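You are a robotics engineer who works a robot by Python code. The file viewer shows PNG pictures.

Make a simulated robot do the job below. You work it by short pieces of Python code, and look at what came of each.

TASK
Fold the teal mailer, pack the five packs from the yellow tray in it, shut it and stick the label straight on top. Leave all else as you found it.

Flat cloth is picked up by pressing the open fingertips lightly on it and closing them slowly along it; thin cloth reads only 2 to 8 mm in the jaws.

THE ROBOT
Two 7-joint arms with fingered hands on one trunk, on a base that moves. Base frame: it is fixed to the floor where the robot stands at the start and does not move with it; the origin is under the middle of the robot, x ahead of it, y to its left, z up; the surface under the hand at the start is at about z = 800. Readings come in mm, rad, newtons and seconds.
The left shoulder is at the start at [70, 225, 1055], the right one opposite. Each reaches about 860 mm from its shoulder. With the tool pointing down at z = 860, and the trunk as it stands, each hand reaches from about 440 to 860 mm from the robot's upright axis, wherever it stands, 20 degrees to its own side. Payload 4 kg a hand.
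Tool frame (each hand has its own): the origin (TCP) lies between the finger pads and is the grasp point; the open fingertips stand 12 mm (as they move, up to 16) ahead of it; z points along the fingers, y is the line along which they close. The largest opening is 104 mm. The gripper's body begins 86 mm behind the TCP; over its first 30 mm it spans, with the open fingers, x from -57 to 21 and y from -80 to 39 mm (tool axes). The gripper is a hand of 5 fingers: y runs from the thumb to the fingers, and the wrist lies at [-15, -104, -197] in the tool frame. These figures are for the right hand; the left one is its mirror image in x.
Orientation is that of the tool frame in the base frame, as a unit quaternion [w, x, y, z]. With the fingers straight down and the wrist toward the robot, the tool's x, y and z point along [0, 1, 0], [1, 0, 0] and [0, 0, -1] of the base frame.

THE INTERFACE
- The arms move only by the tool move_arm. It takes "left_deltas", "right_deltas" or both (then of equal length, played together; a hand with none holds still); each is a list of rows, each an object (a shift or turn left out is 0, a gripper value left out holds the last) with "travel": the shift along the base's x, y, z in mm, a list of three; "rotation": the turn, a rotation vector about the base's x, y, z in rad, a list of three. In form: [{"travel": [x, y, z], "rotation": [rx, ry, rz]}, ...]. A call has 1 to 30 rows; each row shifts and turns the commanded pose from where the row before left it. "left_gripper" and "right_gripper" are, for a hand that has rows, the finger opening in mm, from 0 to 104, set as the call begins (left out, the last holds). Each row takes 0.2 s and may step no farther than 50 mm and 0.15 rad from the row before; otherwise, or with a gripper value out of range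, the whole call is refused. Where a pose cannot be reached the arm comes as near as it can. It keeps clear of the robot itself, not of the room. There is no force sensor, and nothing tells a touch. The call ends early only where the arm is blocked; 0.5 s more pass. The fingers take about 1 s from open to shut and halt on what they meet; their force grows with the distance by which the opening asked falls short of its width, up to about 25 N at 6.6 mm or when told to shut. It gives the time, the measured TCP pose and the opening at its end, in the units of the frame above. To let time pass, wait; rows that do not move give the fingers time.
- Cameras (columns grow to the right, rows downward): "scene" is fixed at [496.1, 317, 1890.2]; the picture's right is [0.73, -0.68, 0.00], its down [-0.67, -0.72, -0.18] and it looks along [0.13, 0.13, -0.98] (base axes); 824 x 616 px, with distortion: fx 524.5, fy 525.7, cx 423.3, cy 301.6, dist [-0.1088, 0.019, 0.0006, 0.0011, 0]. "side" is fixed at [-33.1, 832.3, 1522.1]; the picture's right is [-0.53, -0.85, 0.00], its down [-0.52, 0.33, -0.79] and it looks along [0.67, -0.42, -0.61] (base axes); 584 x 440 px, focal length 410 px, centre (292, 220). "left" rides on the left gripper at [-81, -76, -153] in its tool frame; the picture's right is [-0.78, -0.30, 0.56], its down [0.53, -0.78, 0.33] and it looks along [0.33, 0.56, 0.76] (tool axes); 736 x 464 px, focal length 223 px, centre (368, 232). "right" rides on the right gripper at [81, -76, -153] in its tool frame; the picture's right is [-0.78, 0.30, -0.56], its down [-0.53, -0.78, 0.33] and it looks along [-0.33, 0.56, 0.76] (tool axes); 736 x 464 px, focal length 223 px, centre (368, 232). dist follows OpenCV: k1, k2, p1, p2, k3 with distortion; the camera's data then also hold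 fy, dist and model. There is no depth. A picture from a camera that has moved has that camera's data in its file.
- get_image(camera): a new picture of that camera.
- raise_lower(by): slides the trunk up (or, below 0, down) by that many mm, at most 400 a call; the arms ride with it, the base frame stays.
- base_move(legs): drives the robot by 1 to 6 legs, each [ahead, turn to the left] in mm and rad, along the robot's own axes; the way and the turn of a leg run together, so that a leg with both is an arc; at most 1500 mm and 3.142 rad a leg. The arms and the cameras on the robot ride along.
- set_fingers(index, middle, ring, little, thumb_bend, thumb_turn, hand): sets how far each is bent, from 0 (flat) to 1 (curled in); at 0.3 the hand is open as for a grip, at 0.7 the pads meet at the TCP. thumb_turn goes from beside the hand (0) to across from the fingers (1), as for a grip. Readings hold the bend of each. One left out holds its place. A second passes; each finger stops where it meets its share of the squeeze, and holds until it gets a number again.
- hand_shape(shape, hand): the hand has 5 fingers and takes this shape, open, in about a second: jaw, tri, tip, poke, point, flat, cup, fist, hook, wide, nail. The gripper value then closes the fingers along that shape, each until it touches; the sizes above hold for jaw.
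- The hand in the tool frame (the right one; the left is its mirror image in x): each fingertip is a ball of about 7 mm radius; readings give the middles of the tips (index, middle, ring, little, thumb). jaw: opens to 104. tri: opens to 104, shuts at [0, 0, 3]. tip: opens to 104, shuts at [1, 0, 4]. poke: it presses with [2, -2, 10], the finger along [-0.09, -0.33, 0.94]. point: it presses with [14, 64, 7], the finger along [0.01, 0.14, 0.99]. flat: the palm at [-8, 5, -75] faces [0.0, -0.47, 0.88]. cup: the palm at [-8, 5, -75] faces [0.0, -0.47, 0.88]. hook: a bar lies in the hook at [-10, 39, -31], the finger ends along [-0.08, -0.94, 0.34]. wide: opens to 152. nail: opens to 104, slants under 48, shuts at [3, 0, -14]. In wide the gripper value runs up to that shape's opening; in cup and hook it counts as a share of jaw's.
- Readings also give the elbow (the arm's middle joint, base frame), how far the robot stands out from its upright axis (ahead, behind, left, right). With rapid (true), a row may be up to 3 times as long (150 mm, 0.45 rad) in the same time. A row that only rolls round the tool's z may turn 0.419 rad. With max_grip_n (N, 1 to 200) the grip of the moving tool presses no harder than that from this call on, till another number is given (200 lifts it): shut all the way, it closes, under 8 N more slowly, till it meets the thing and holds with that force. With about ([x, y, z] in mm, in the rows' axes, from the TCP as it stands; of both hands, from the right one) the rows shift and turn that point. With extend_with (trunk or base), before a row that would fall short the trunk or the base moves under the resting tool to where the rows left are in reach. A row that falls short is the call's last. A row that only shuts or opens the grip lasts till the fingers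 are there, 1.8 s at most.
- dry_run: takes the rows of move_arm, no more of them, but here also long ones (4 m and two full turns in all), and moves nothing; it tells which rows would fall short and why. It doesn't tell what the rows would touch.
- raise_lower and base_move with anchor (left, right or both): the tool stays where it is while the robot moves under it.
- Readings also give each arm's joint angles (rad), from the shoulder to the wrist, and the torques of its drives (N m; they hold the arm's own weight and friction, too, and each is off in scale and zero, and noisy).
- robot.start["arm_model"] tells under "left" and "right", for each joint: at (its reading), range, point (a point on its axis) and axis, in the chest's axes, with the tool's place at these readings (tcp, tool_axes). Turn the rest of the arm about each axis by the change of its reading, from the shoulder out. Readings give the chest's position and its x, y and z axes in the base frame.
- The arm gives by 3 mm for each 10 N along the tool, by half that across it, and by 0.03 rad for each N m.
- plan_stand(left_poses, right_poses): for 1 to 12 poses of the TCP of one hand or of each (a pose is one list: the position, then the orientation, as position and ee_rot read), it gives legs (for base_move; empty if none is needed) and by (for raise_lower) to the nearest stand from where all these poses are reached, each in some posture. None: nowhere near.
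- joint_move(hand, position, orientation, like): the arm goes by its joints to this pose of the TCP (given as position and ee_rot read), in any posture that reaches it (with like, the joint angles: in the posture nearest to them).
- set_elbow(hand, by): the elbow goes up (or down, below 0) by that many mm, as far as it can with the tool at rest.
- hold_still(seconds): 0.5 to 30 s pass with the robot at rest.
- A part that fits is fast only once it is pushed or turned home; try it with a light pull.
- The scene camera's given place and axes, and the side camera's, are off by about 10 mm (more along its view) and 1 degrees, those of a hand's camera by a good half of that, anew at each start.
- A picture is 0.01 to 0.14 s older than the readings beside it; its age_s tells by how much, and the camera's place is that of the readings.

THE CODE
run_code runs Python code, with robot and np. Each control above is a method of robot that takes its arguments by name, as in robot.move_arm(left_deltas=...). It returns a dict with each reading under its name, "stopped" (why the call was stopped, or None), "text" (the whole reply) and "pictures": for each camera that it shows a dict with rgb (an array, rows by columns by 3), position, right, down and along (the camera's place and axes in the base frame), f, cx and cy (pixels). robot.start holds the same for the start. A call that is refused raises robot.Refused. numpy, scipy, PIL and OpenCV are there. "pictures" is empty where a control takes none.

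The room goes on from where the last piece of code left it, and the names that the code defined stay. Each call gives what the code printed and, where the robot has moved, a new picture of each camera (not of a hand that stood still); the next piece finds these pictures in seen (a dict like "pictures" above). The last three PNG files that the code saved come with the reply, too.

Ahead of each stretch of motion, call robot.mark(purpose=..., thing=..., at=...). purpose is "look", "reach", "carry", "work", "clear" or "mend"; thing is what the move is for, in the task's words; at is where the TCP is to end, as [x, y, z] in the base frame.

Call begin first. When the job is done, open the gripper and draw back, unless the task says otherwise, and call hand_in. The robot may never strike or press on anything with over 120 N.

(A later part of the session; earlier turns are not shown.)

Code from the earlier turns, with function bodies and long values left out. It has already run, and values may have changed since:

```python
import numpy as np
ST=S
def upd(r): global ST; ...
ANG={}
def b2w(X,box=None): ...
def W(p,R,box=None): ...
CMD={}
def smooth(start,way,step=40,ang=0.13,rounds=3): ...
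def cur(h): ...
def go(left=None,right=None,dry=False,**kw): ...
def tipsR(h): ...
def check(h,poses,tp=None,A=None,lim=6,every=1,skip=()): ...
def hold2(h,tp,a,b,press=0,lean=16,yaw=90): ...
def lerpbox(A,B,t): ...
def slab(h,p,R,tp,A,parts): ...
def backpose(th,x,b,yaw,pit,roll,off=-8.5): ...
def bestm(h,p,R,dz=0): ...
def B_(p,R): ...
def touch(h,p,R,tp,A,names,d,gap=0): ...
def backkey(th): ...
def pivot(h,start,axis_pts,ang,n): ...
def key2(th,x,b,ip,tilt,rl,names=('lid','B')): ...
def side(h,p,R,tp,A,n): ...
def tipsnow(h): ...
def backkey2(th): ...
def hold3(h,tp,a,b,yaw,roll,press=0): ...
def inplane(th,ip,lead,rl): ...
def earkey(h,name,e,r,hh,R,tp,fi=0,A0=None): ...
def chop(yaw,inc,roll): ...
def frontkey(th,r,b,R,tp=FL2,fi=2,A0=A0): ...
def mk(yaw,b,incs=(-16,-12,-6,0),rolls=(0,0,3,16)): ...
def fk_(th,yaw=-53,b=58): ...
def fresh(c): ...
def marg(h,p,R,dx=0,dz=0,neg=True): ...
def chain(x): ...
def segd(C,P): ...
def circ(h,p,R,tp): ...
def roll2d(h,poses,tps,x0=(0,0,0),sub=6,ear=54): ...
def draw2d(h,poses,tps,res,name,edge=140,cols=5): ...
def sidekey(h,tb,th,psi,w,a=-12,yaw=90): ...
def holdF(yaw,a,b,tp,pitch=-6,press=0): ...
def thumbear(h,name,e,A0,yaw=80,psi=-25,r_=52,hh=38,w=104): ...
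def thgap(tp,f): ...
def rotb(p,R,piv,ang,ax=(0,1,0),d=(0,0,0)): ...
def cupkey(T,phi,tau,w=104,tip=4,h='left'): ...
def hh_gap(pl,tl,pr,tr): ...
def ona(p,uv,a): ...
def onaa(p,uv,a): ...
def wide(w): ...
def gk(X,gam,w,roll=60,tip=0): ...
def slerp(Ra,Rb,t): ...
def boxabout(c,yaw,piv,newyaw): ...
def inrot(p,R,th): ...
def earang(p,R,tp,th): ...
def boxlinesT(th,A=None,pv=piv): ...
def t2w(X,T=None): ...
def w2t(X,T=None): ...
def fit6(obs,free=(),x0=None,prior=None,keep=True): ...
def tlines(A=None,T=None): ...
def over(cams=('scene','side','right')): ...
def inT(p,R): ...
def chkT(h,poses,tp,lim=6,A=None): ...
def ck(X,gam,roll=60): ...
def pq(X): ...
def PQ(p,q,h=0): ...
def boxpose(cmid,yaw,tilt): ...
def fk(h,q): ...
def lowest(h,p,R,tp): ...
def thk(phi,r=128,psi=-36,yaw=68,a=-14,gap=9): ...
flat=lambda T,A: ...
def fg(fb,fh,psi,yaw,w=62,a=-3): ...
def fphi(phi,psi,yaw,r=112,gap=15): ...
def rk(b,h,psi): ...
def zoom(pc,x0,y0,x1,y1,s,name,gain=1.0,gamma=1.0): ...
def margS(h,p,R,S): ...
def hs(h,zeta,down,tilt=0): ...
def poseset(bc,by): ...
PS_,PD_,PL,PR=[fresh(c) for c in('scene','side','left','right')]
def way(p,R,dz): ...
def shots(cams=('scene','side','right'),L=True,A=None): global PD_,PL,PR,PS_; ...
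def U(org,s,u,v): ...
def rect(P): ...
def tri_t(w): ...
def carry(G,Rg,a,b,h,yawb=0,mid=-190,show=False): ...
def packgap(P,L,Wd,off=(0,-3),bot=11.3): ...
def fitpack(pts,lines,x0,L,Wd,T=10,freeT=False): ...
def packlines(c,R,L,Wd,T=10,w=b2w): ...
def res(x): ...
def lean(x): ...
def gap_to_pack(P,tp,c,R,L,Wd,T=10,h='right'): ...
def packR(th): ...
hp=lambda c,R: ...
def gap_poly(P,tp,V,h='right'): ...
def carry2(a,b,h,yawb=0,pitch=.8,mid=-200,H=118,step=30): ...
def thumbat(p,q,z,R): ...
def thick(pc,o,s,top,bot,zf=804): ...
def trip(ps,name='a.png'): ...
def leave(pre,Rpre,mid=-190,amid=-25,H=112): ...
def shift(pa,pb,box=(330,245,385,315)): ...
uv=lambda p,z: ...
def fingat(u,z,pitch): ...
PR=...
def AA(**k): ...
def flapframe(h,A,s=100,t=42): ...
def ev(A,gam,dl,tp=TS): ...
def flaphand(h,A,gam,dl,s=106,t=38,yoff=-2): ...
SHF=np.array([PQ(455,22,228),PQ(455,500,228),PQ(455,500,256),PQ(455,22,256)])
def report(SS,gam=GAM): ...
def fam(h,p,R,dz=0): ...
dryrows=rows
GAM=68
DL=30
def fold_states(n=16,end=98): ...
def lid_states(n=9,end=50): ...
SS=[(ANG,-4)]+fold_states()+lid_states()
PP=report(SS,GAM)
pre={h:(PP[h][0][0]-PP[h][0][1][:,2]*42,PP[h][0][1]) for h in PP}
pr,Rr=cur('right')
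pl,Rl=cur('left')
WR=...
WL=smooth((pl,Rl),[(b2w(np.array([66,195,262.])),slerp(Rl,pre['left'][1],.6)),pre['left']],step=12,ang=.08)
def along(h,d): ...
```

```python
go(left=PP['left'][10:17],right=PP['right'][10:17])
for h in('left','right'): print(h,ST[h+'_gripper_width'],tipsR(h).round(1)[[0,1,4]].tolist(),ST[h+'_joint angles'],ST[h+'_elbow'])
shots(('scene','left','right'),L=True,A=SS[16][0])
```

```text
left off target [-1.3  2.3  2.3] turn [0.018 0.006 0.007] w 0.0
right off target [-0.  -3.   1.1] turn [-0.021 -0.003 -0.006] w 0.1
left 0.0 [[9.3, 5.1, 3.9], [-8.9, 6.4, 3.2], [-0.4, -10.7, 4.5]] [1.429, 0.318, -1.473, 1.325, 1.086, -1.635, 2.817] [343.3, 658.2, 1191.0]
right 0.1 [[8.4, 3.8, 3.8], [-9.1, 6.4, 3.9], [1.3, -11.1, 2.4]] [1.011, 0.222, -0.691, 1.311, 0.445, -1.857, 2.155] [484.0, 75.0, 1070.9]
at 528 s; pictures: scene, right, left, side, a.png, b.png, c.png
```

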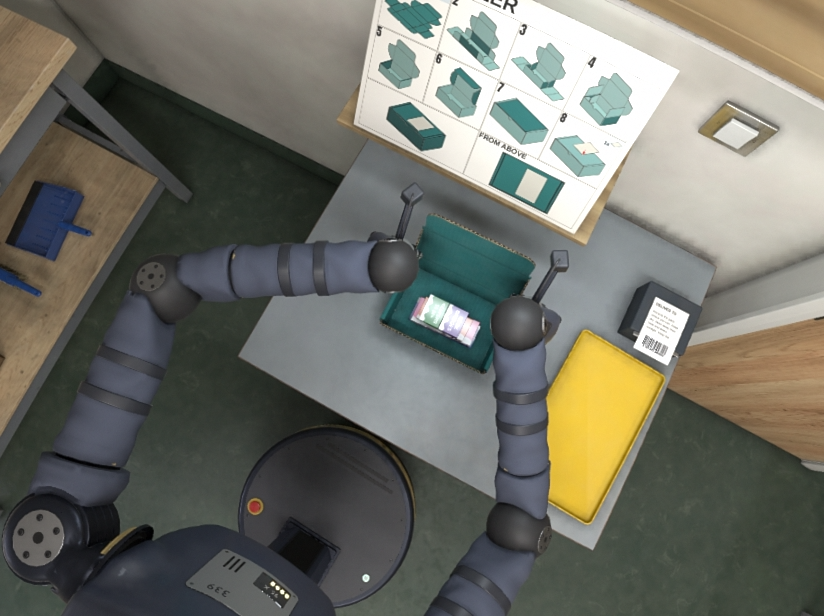

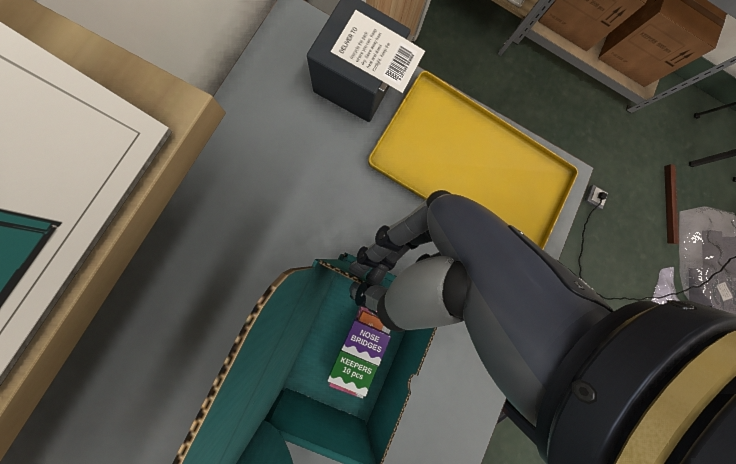

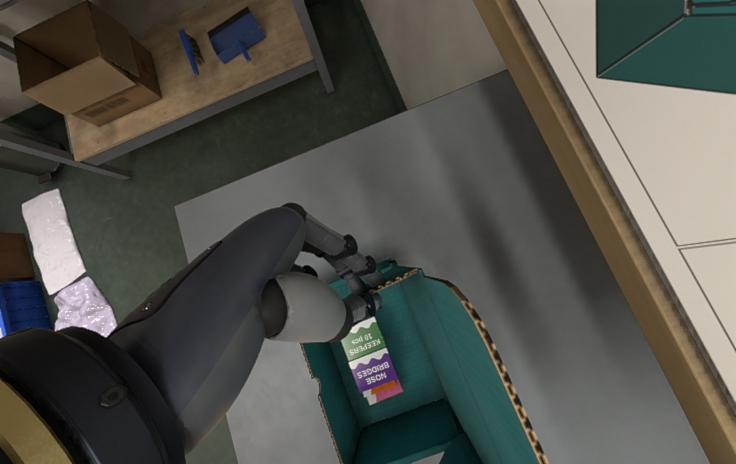

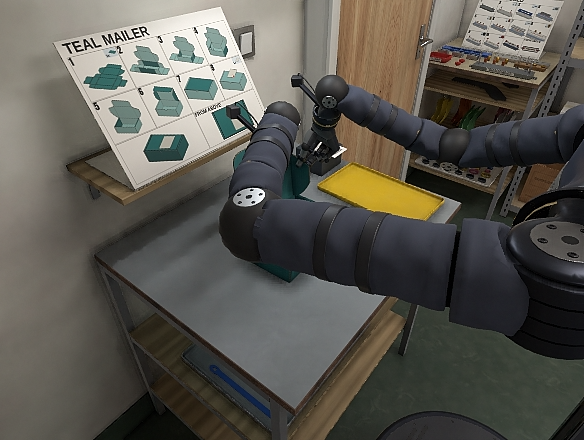

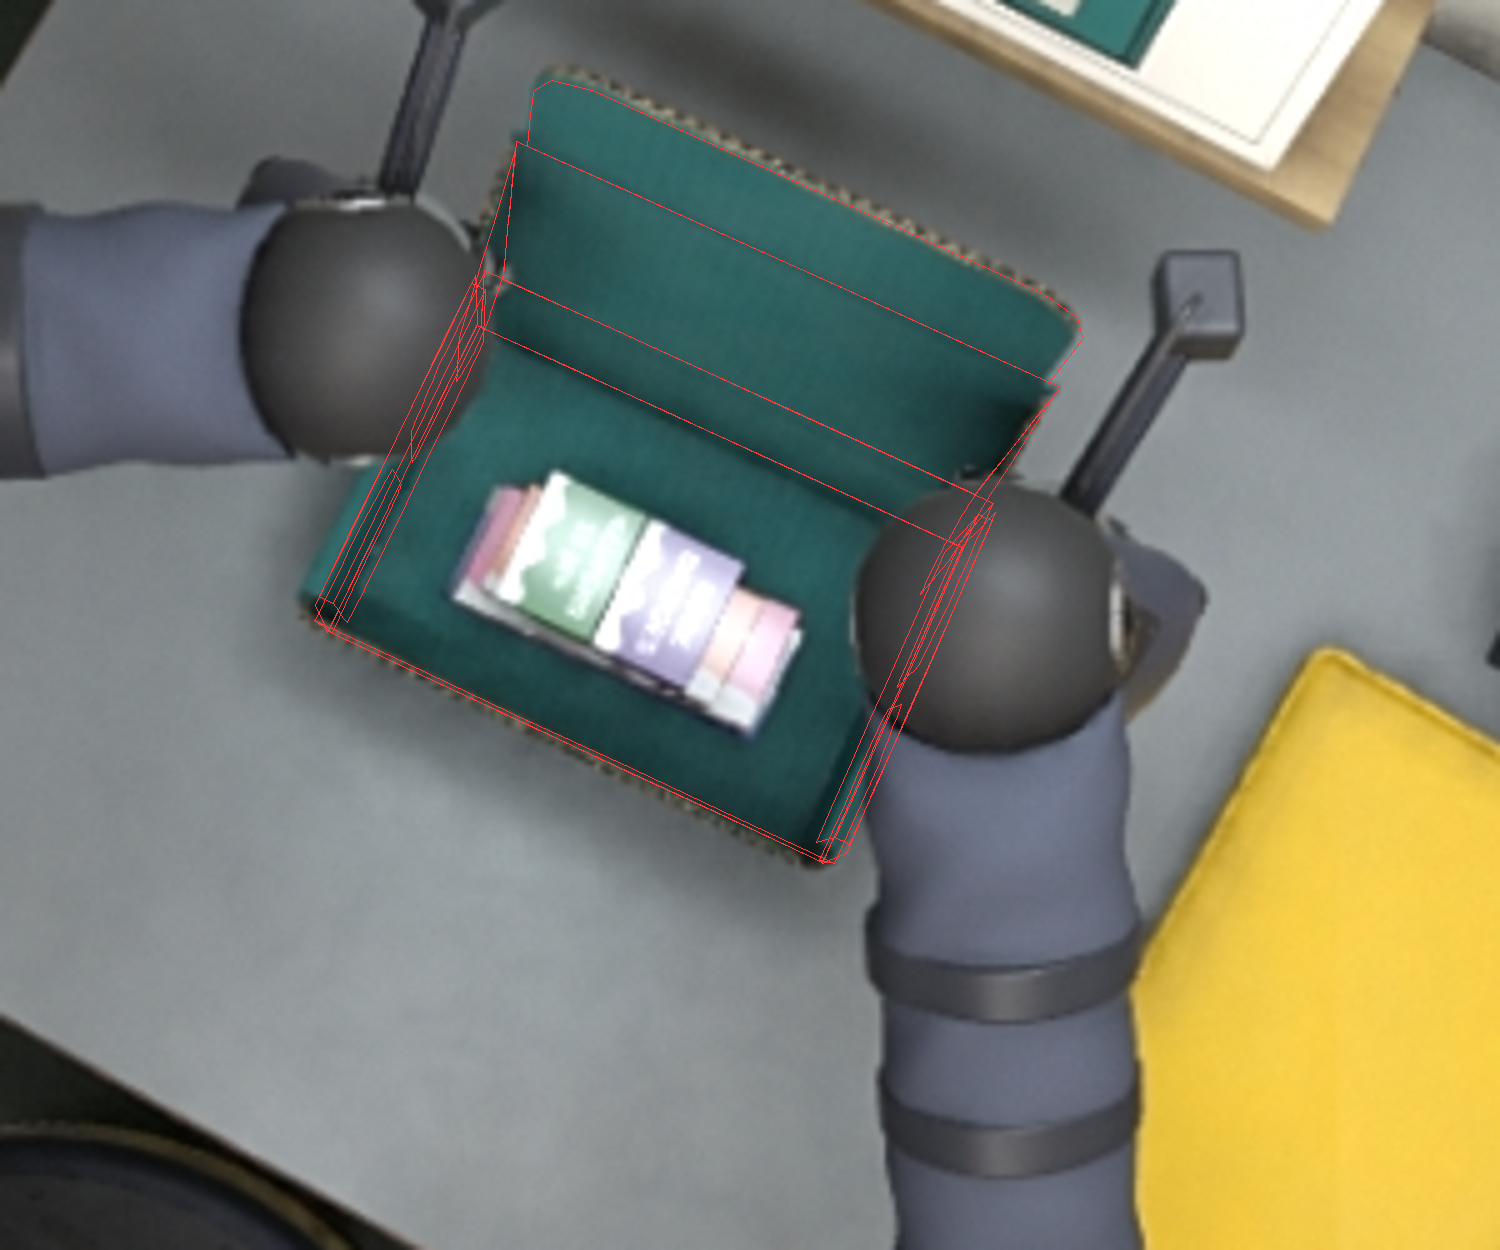

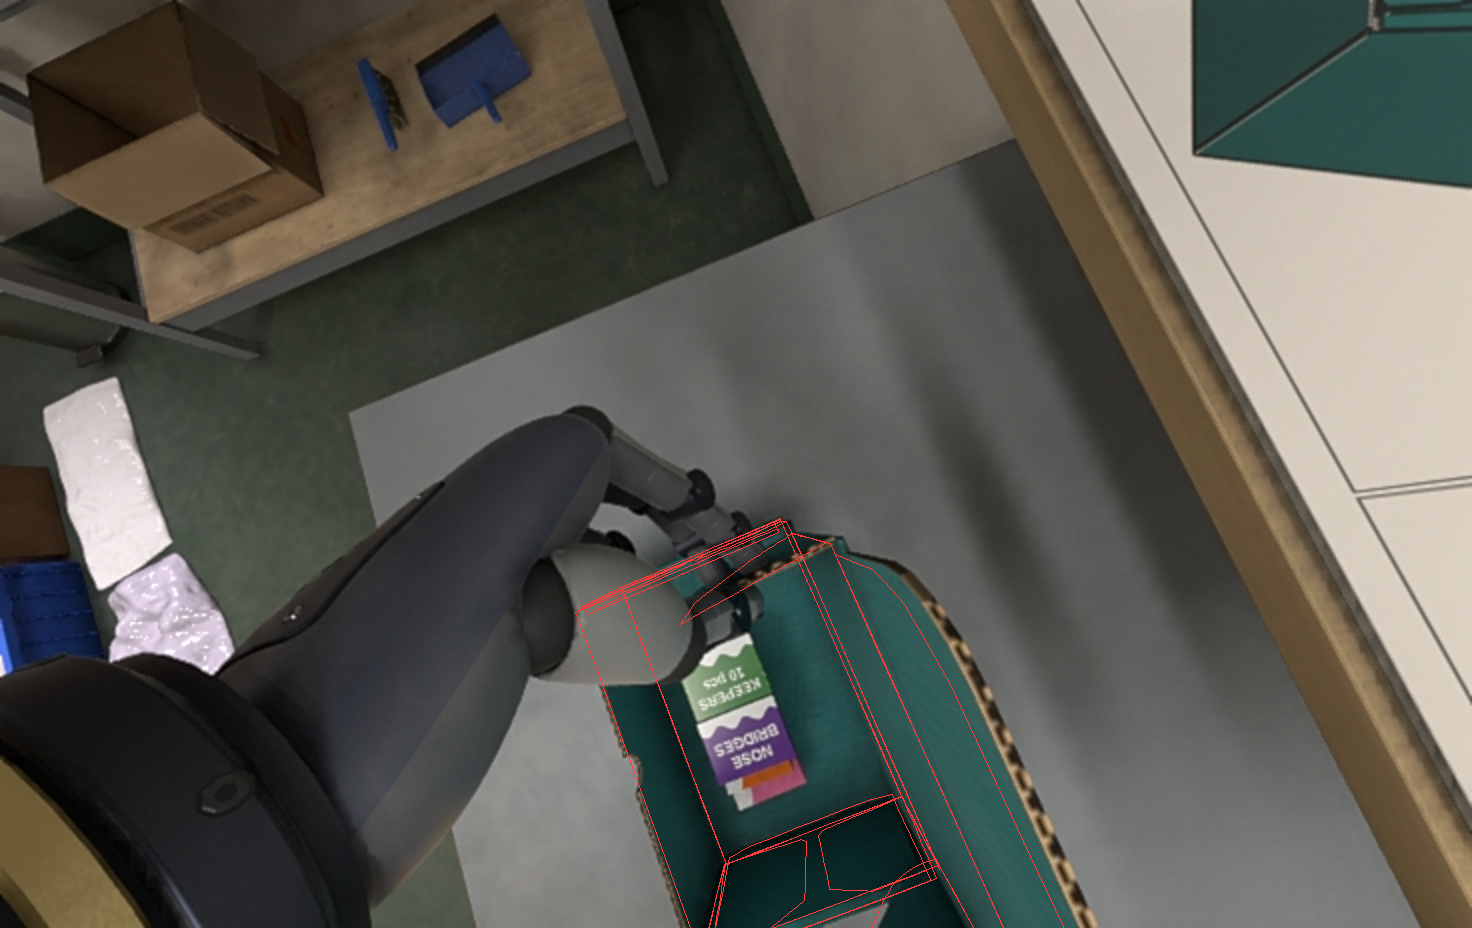

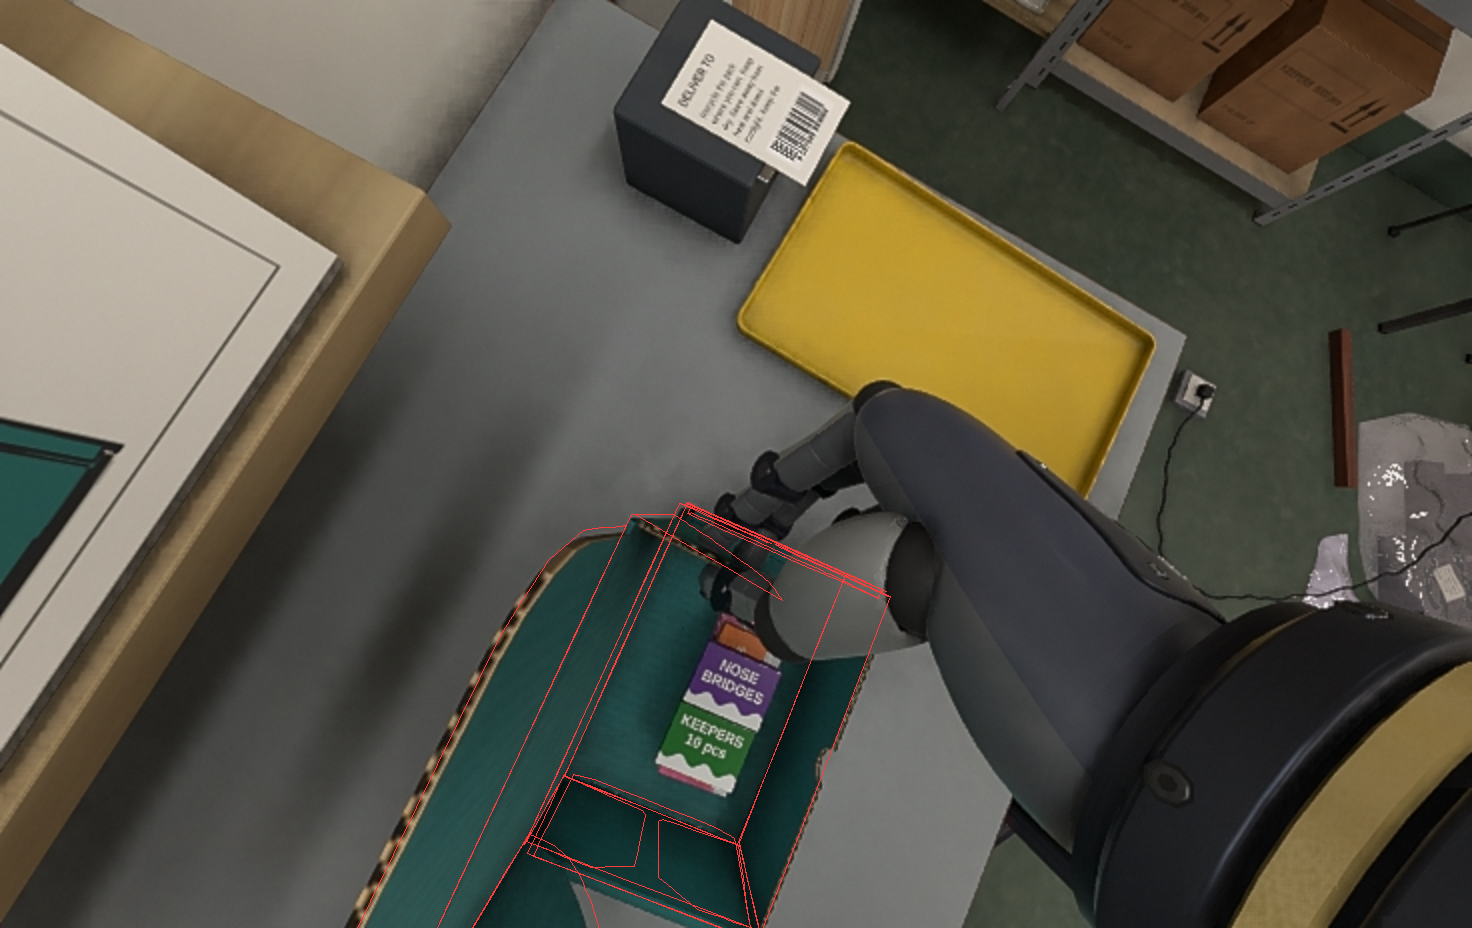

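```python
def lidpose(h,lam,phi=101,dn=1.5):
    B=86.5+3.5*min(1,max(0,(lam+4.5)/16)); A=AA(dR=phi,dL=phi,B=B,lid=lam+90-B)
    p,R=flaphand(h,A,GAM,DL); return W(p-[0,0,dn*min(1,(lam+4.5)/6)],R),A
lams=[-4.5,-1,3,8,13,18,24,30,36,42,47,50]
LP={h:[lidpose(h,l)[0] for l in lams] for h in('left','right')}
r=robot.dry_run(left_deltas=dryrows('left',LP['left']),right_deltas=dryrows('right',LP['right'])); print(r['text'])
print([fam('left',*P) for P in LP['left']]); print([fam('right',*P) for P in LP['right']])
```

```text
every row is in reach
left fingertips at the last pose, as now bent (base frame): [[594.0, 484.0, 918.0], [590.0, 481.0, 901.0], [519.0, 470.0, 903.0], [511.0, 465.0, 893.0], [593.0, 467.0, 914.0]]
right fingertips at the last pose, as now bent (base frame): [[673.0, 296.0, 917.0], [668.0, 295.0, 900.0], [611.0, 252.0, 902.0], [602.0, 249.0, 892.0], [659.0, 306.0, 914.0]]
['0.21/ -97', '0.19/-107', '0.16/-141', '0.16/-156', '0.20/-268', '0.24/-280', '0.33/-295', '0.42/-303', '0.44/-313', '0.37/-320', '0.27/-324', '0.20/-326']
['0.45/ -40', '0.42/ -70', '0.41/-104', '0.38/-142', '0.37/-180', '0.41/-194', '0.49/-295', '0.59/-284', '0.58/-307', '0.59/-313', '0.57/-324', '0.53/-325']
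at 528 s; pictures: scene, side
```

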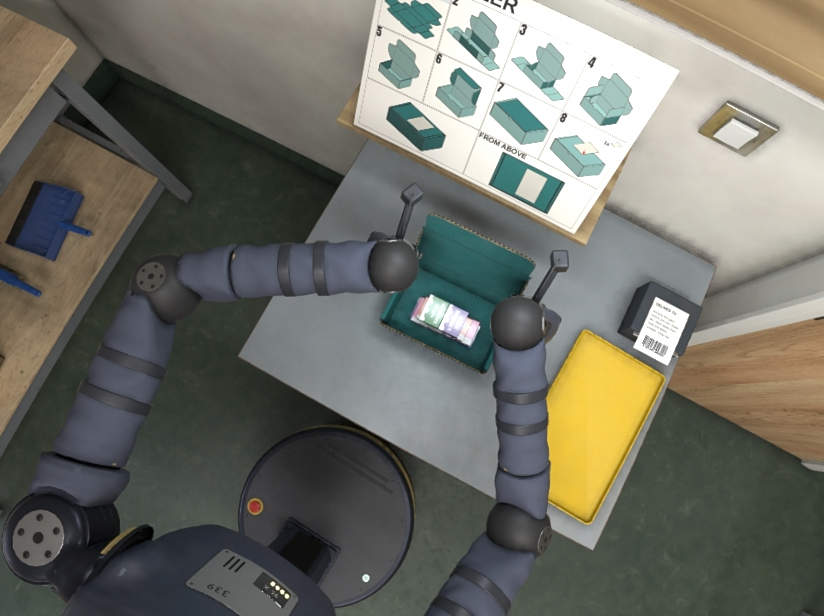

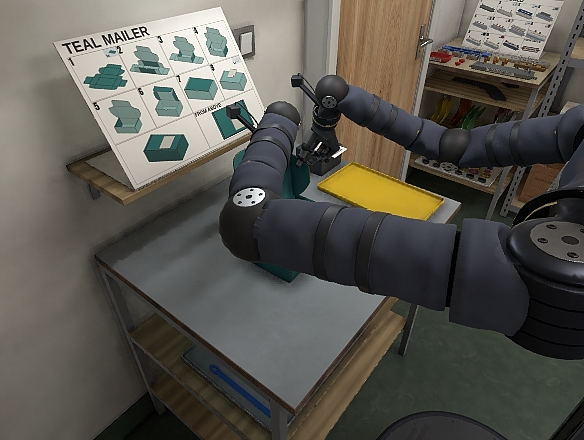

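```python
robot.mark(purpose='work',thing='mailer lid',at=[float(v) for v in LP['right'][-1][0]])
go(left=LP['left'][:6],right=LP['right'][:6])
for h in('left','right'): print(h,ST[h+'_gripper_width'],tipsR(h).round(1)[[0,1,4]].tolist(),ST[h+'_joint angles'],ST[h+'_elbow'])
shots(('scene','left','right'),L=True,A=lidpose('left',18,97)[1])
```

```text
left off target [-3.3  2.1  1.4] turn [0.014 0.008 0.009] w 0.0
right off target [-0.4 -1.5  1.8] turn [-0.014 -0.008 -0.013] w 0.1
left 0.0 [[9.3, 5.1, 3.9], [-9.1, 7.8, 3.7], [0.2, -8.8, 2.5]] [1.016, 0.361, -1.223, 1.756, 0.365, -1.801, 3.019] [294.8, 660.8, 1074.1]
right 0.1 [[9.6, 3.8, 4.9], [-9.1, 6.4, 3.9], [1.3, -11.1, 2.4]] [0.714, 0.419, -0.773, 1.808, 0.213, -1.635, 2.466] [430.5, -2.5, 1011.1]
at 530 s; pictures: scene, right, left, side, a.png, b.png, c.png
```

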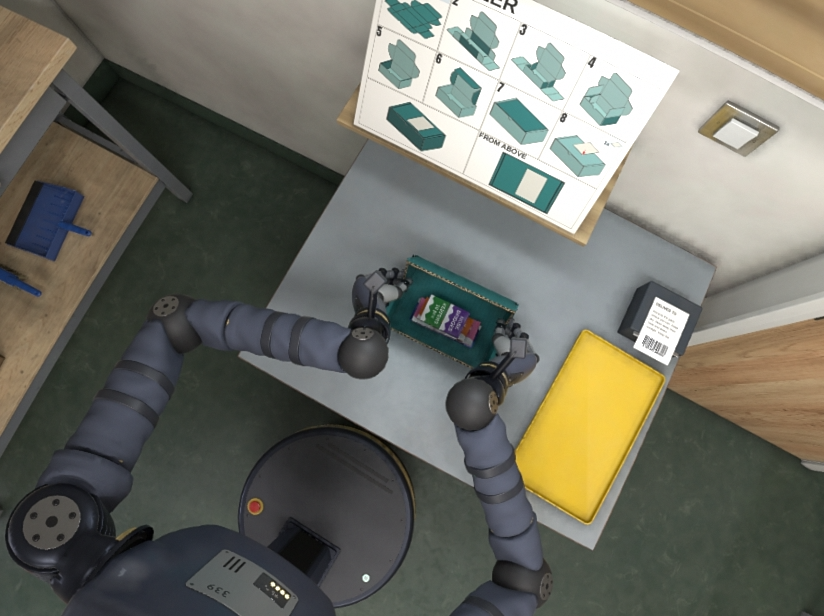

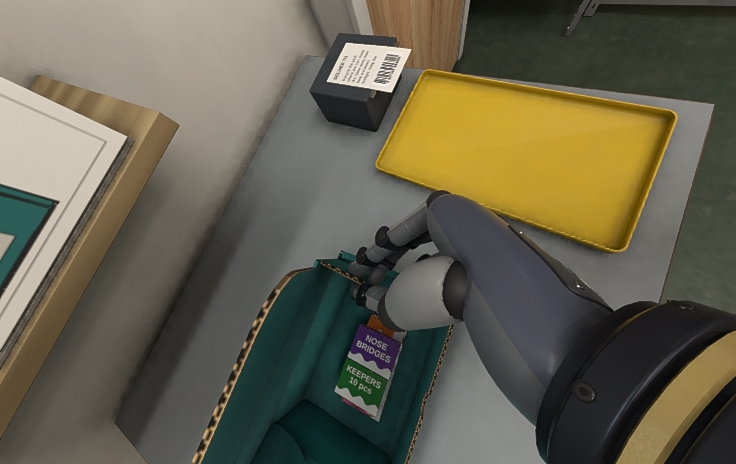

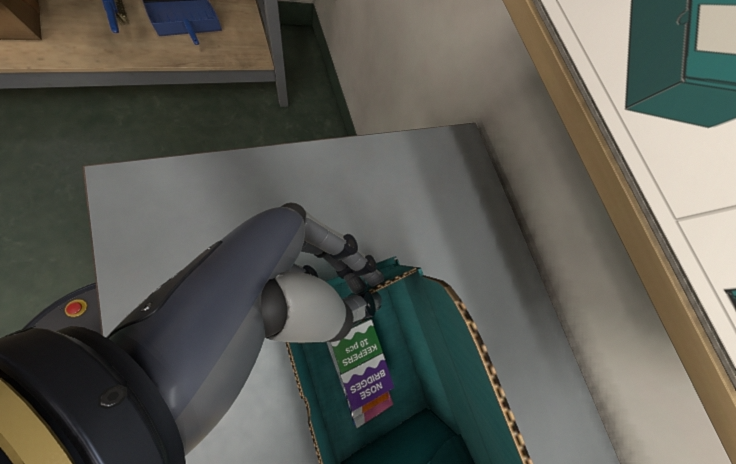

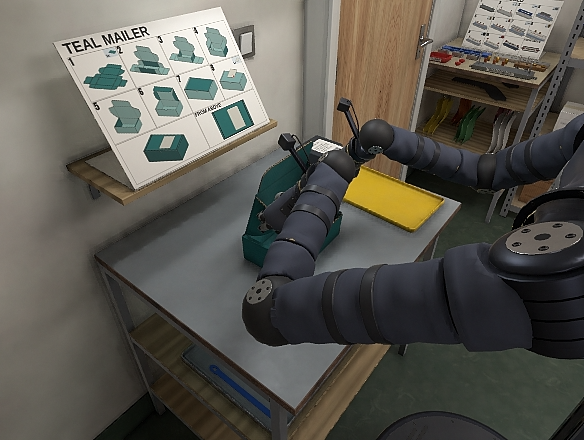

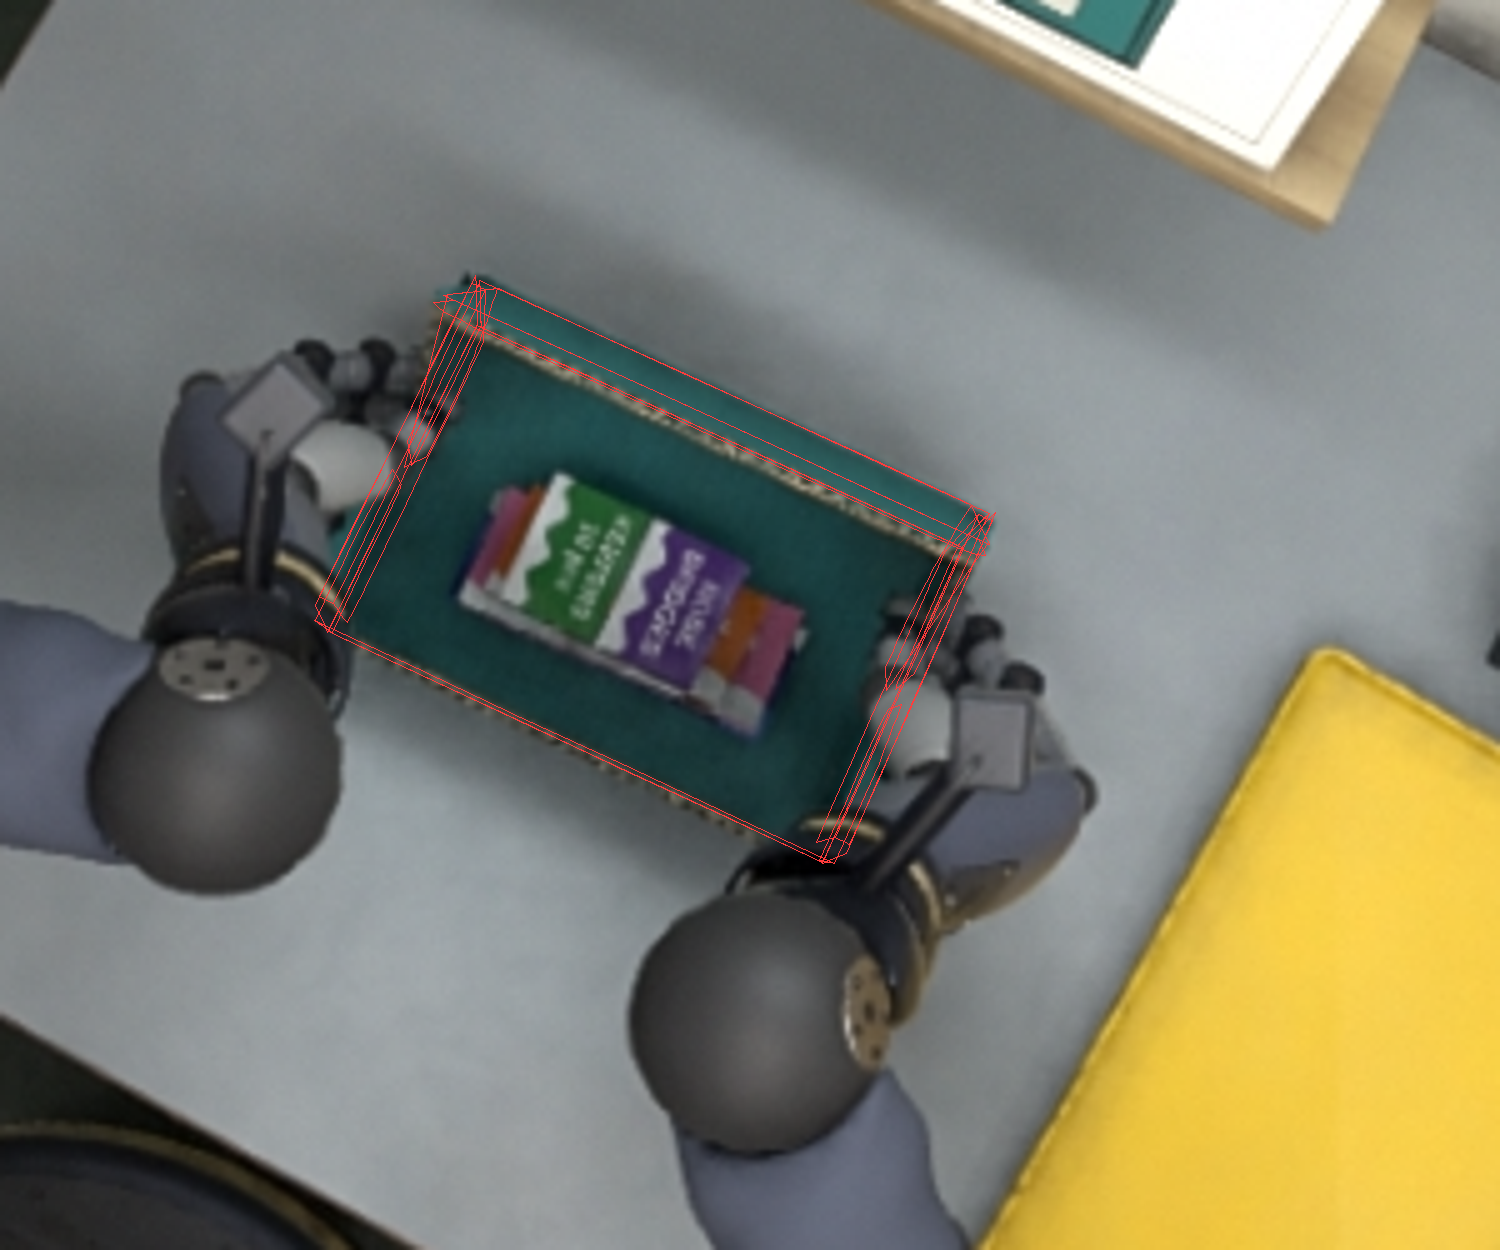

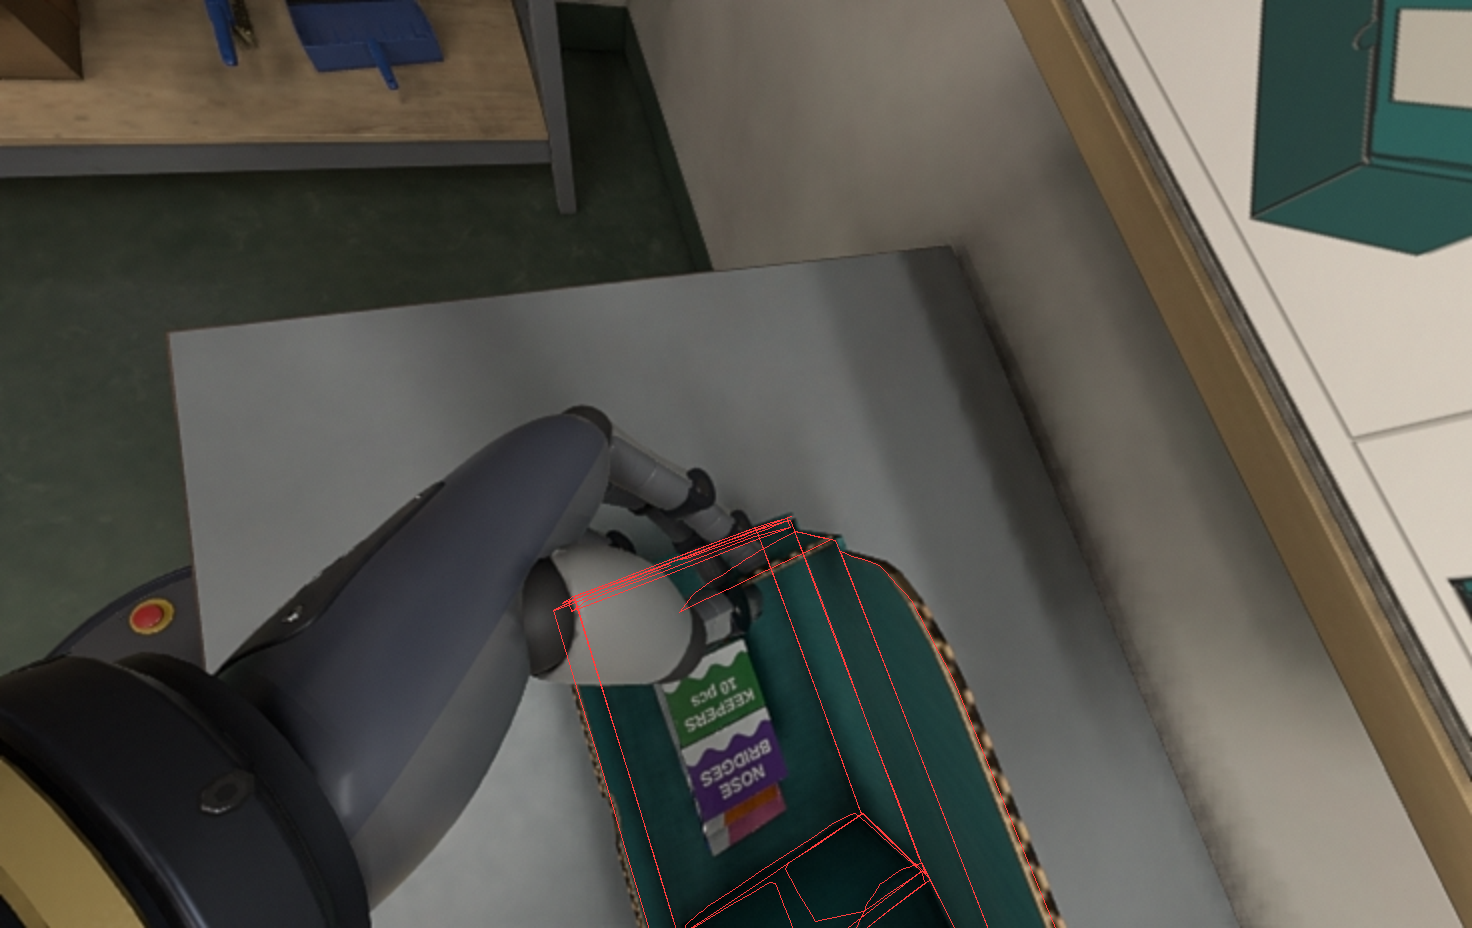

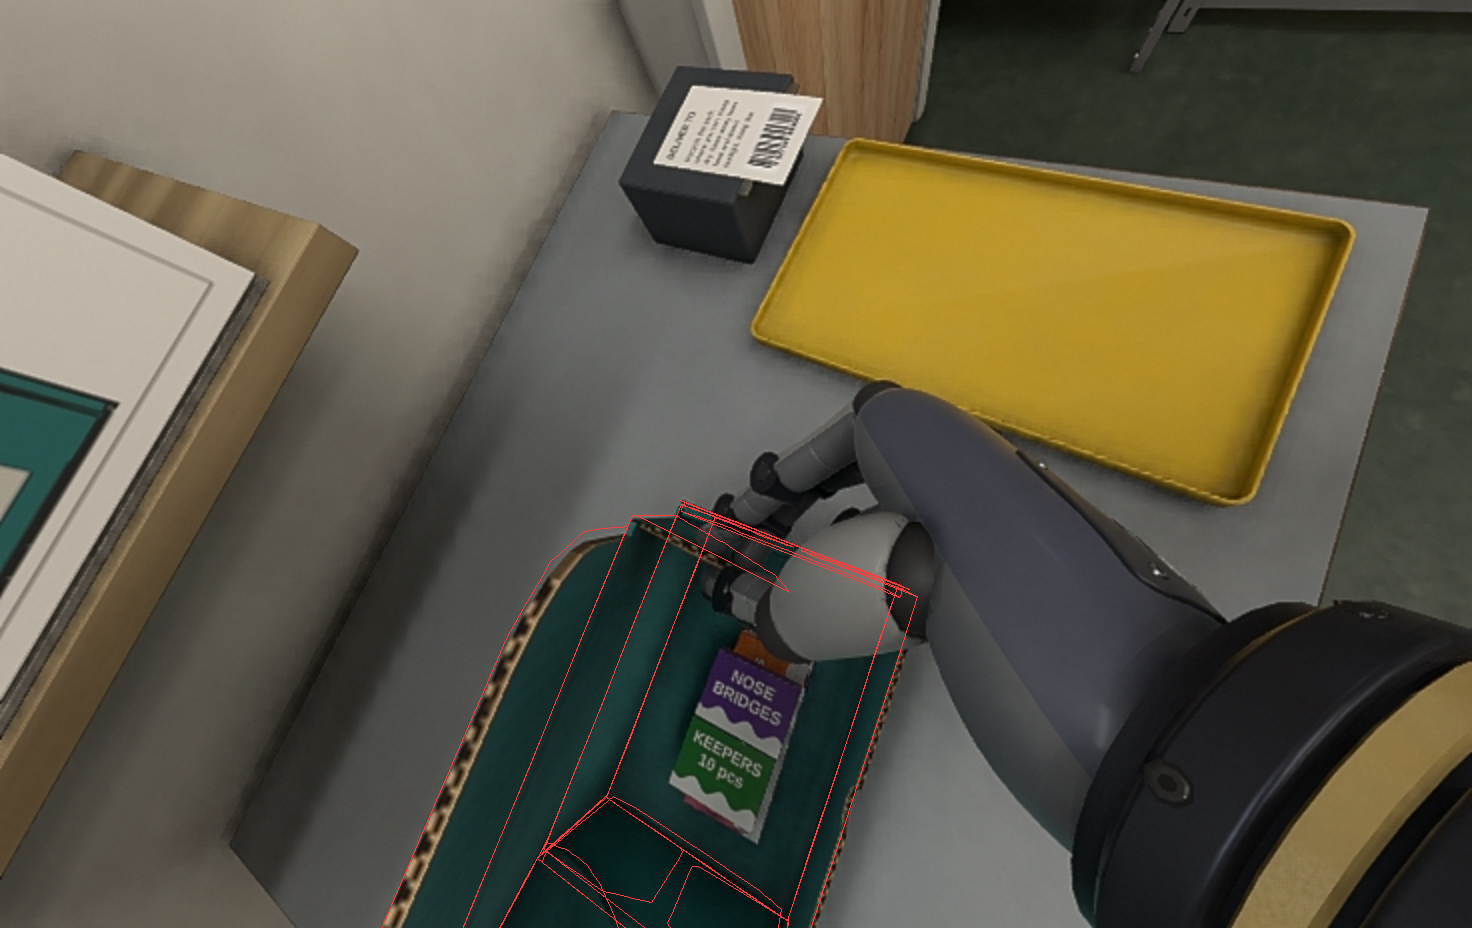

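```python
go(left=LP['left'][6:8],right=LP['right'][6:8])
for h in('left','right'): print(h,ST[h+'_gripper_width'],tipsR(h).round(1)[[0,1,4]].tolist(),ST[h+'_joint angles'],ST[h+'_elbow'])
shots(('scene',),L=True,A=lidpose('left',30,97)[1])
zoom(PL,320,240,540,464,5,'b.png',gain=2.5,gamma=.8); zoom(PR,210,240,440,464,5,'c.png',gain=2.5,gamma=.8)
```

```text
left off target [-1.7  2.8  0.5] turn [0.01  0.004 0.021] w 0.0
right off target [ 0.6 -2.3  1.6] turn [-0.012 -0.011 -0.016] w 0.1
left 0.0 [[9.3, 5.1, 3.9], [-9.1, 7.8, 3.7], [0.2, -8.8, 2.5]] [0.796, 0.351, -1.183, 1.841, -0.037, -1.765, 3.023] [258.0, 643.9, 1015.4]
right 0.1 [[9.5, 2.9, 3.9], [-9.1, 6.4, 3.9], [-0.6, -11.4, 3.4]] [0.555, 0.489, -0.819, 1.918, -0.021, -1.438, 2.606] [394.2, -32.5, 983.3]
at 531 s; pictures: scene, right, left, side, a.png, b.png, c.png
```

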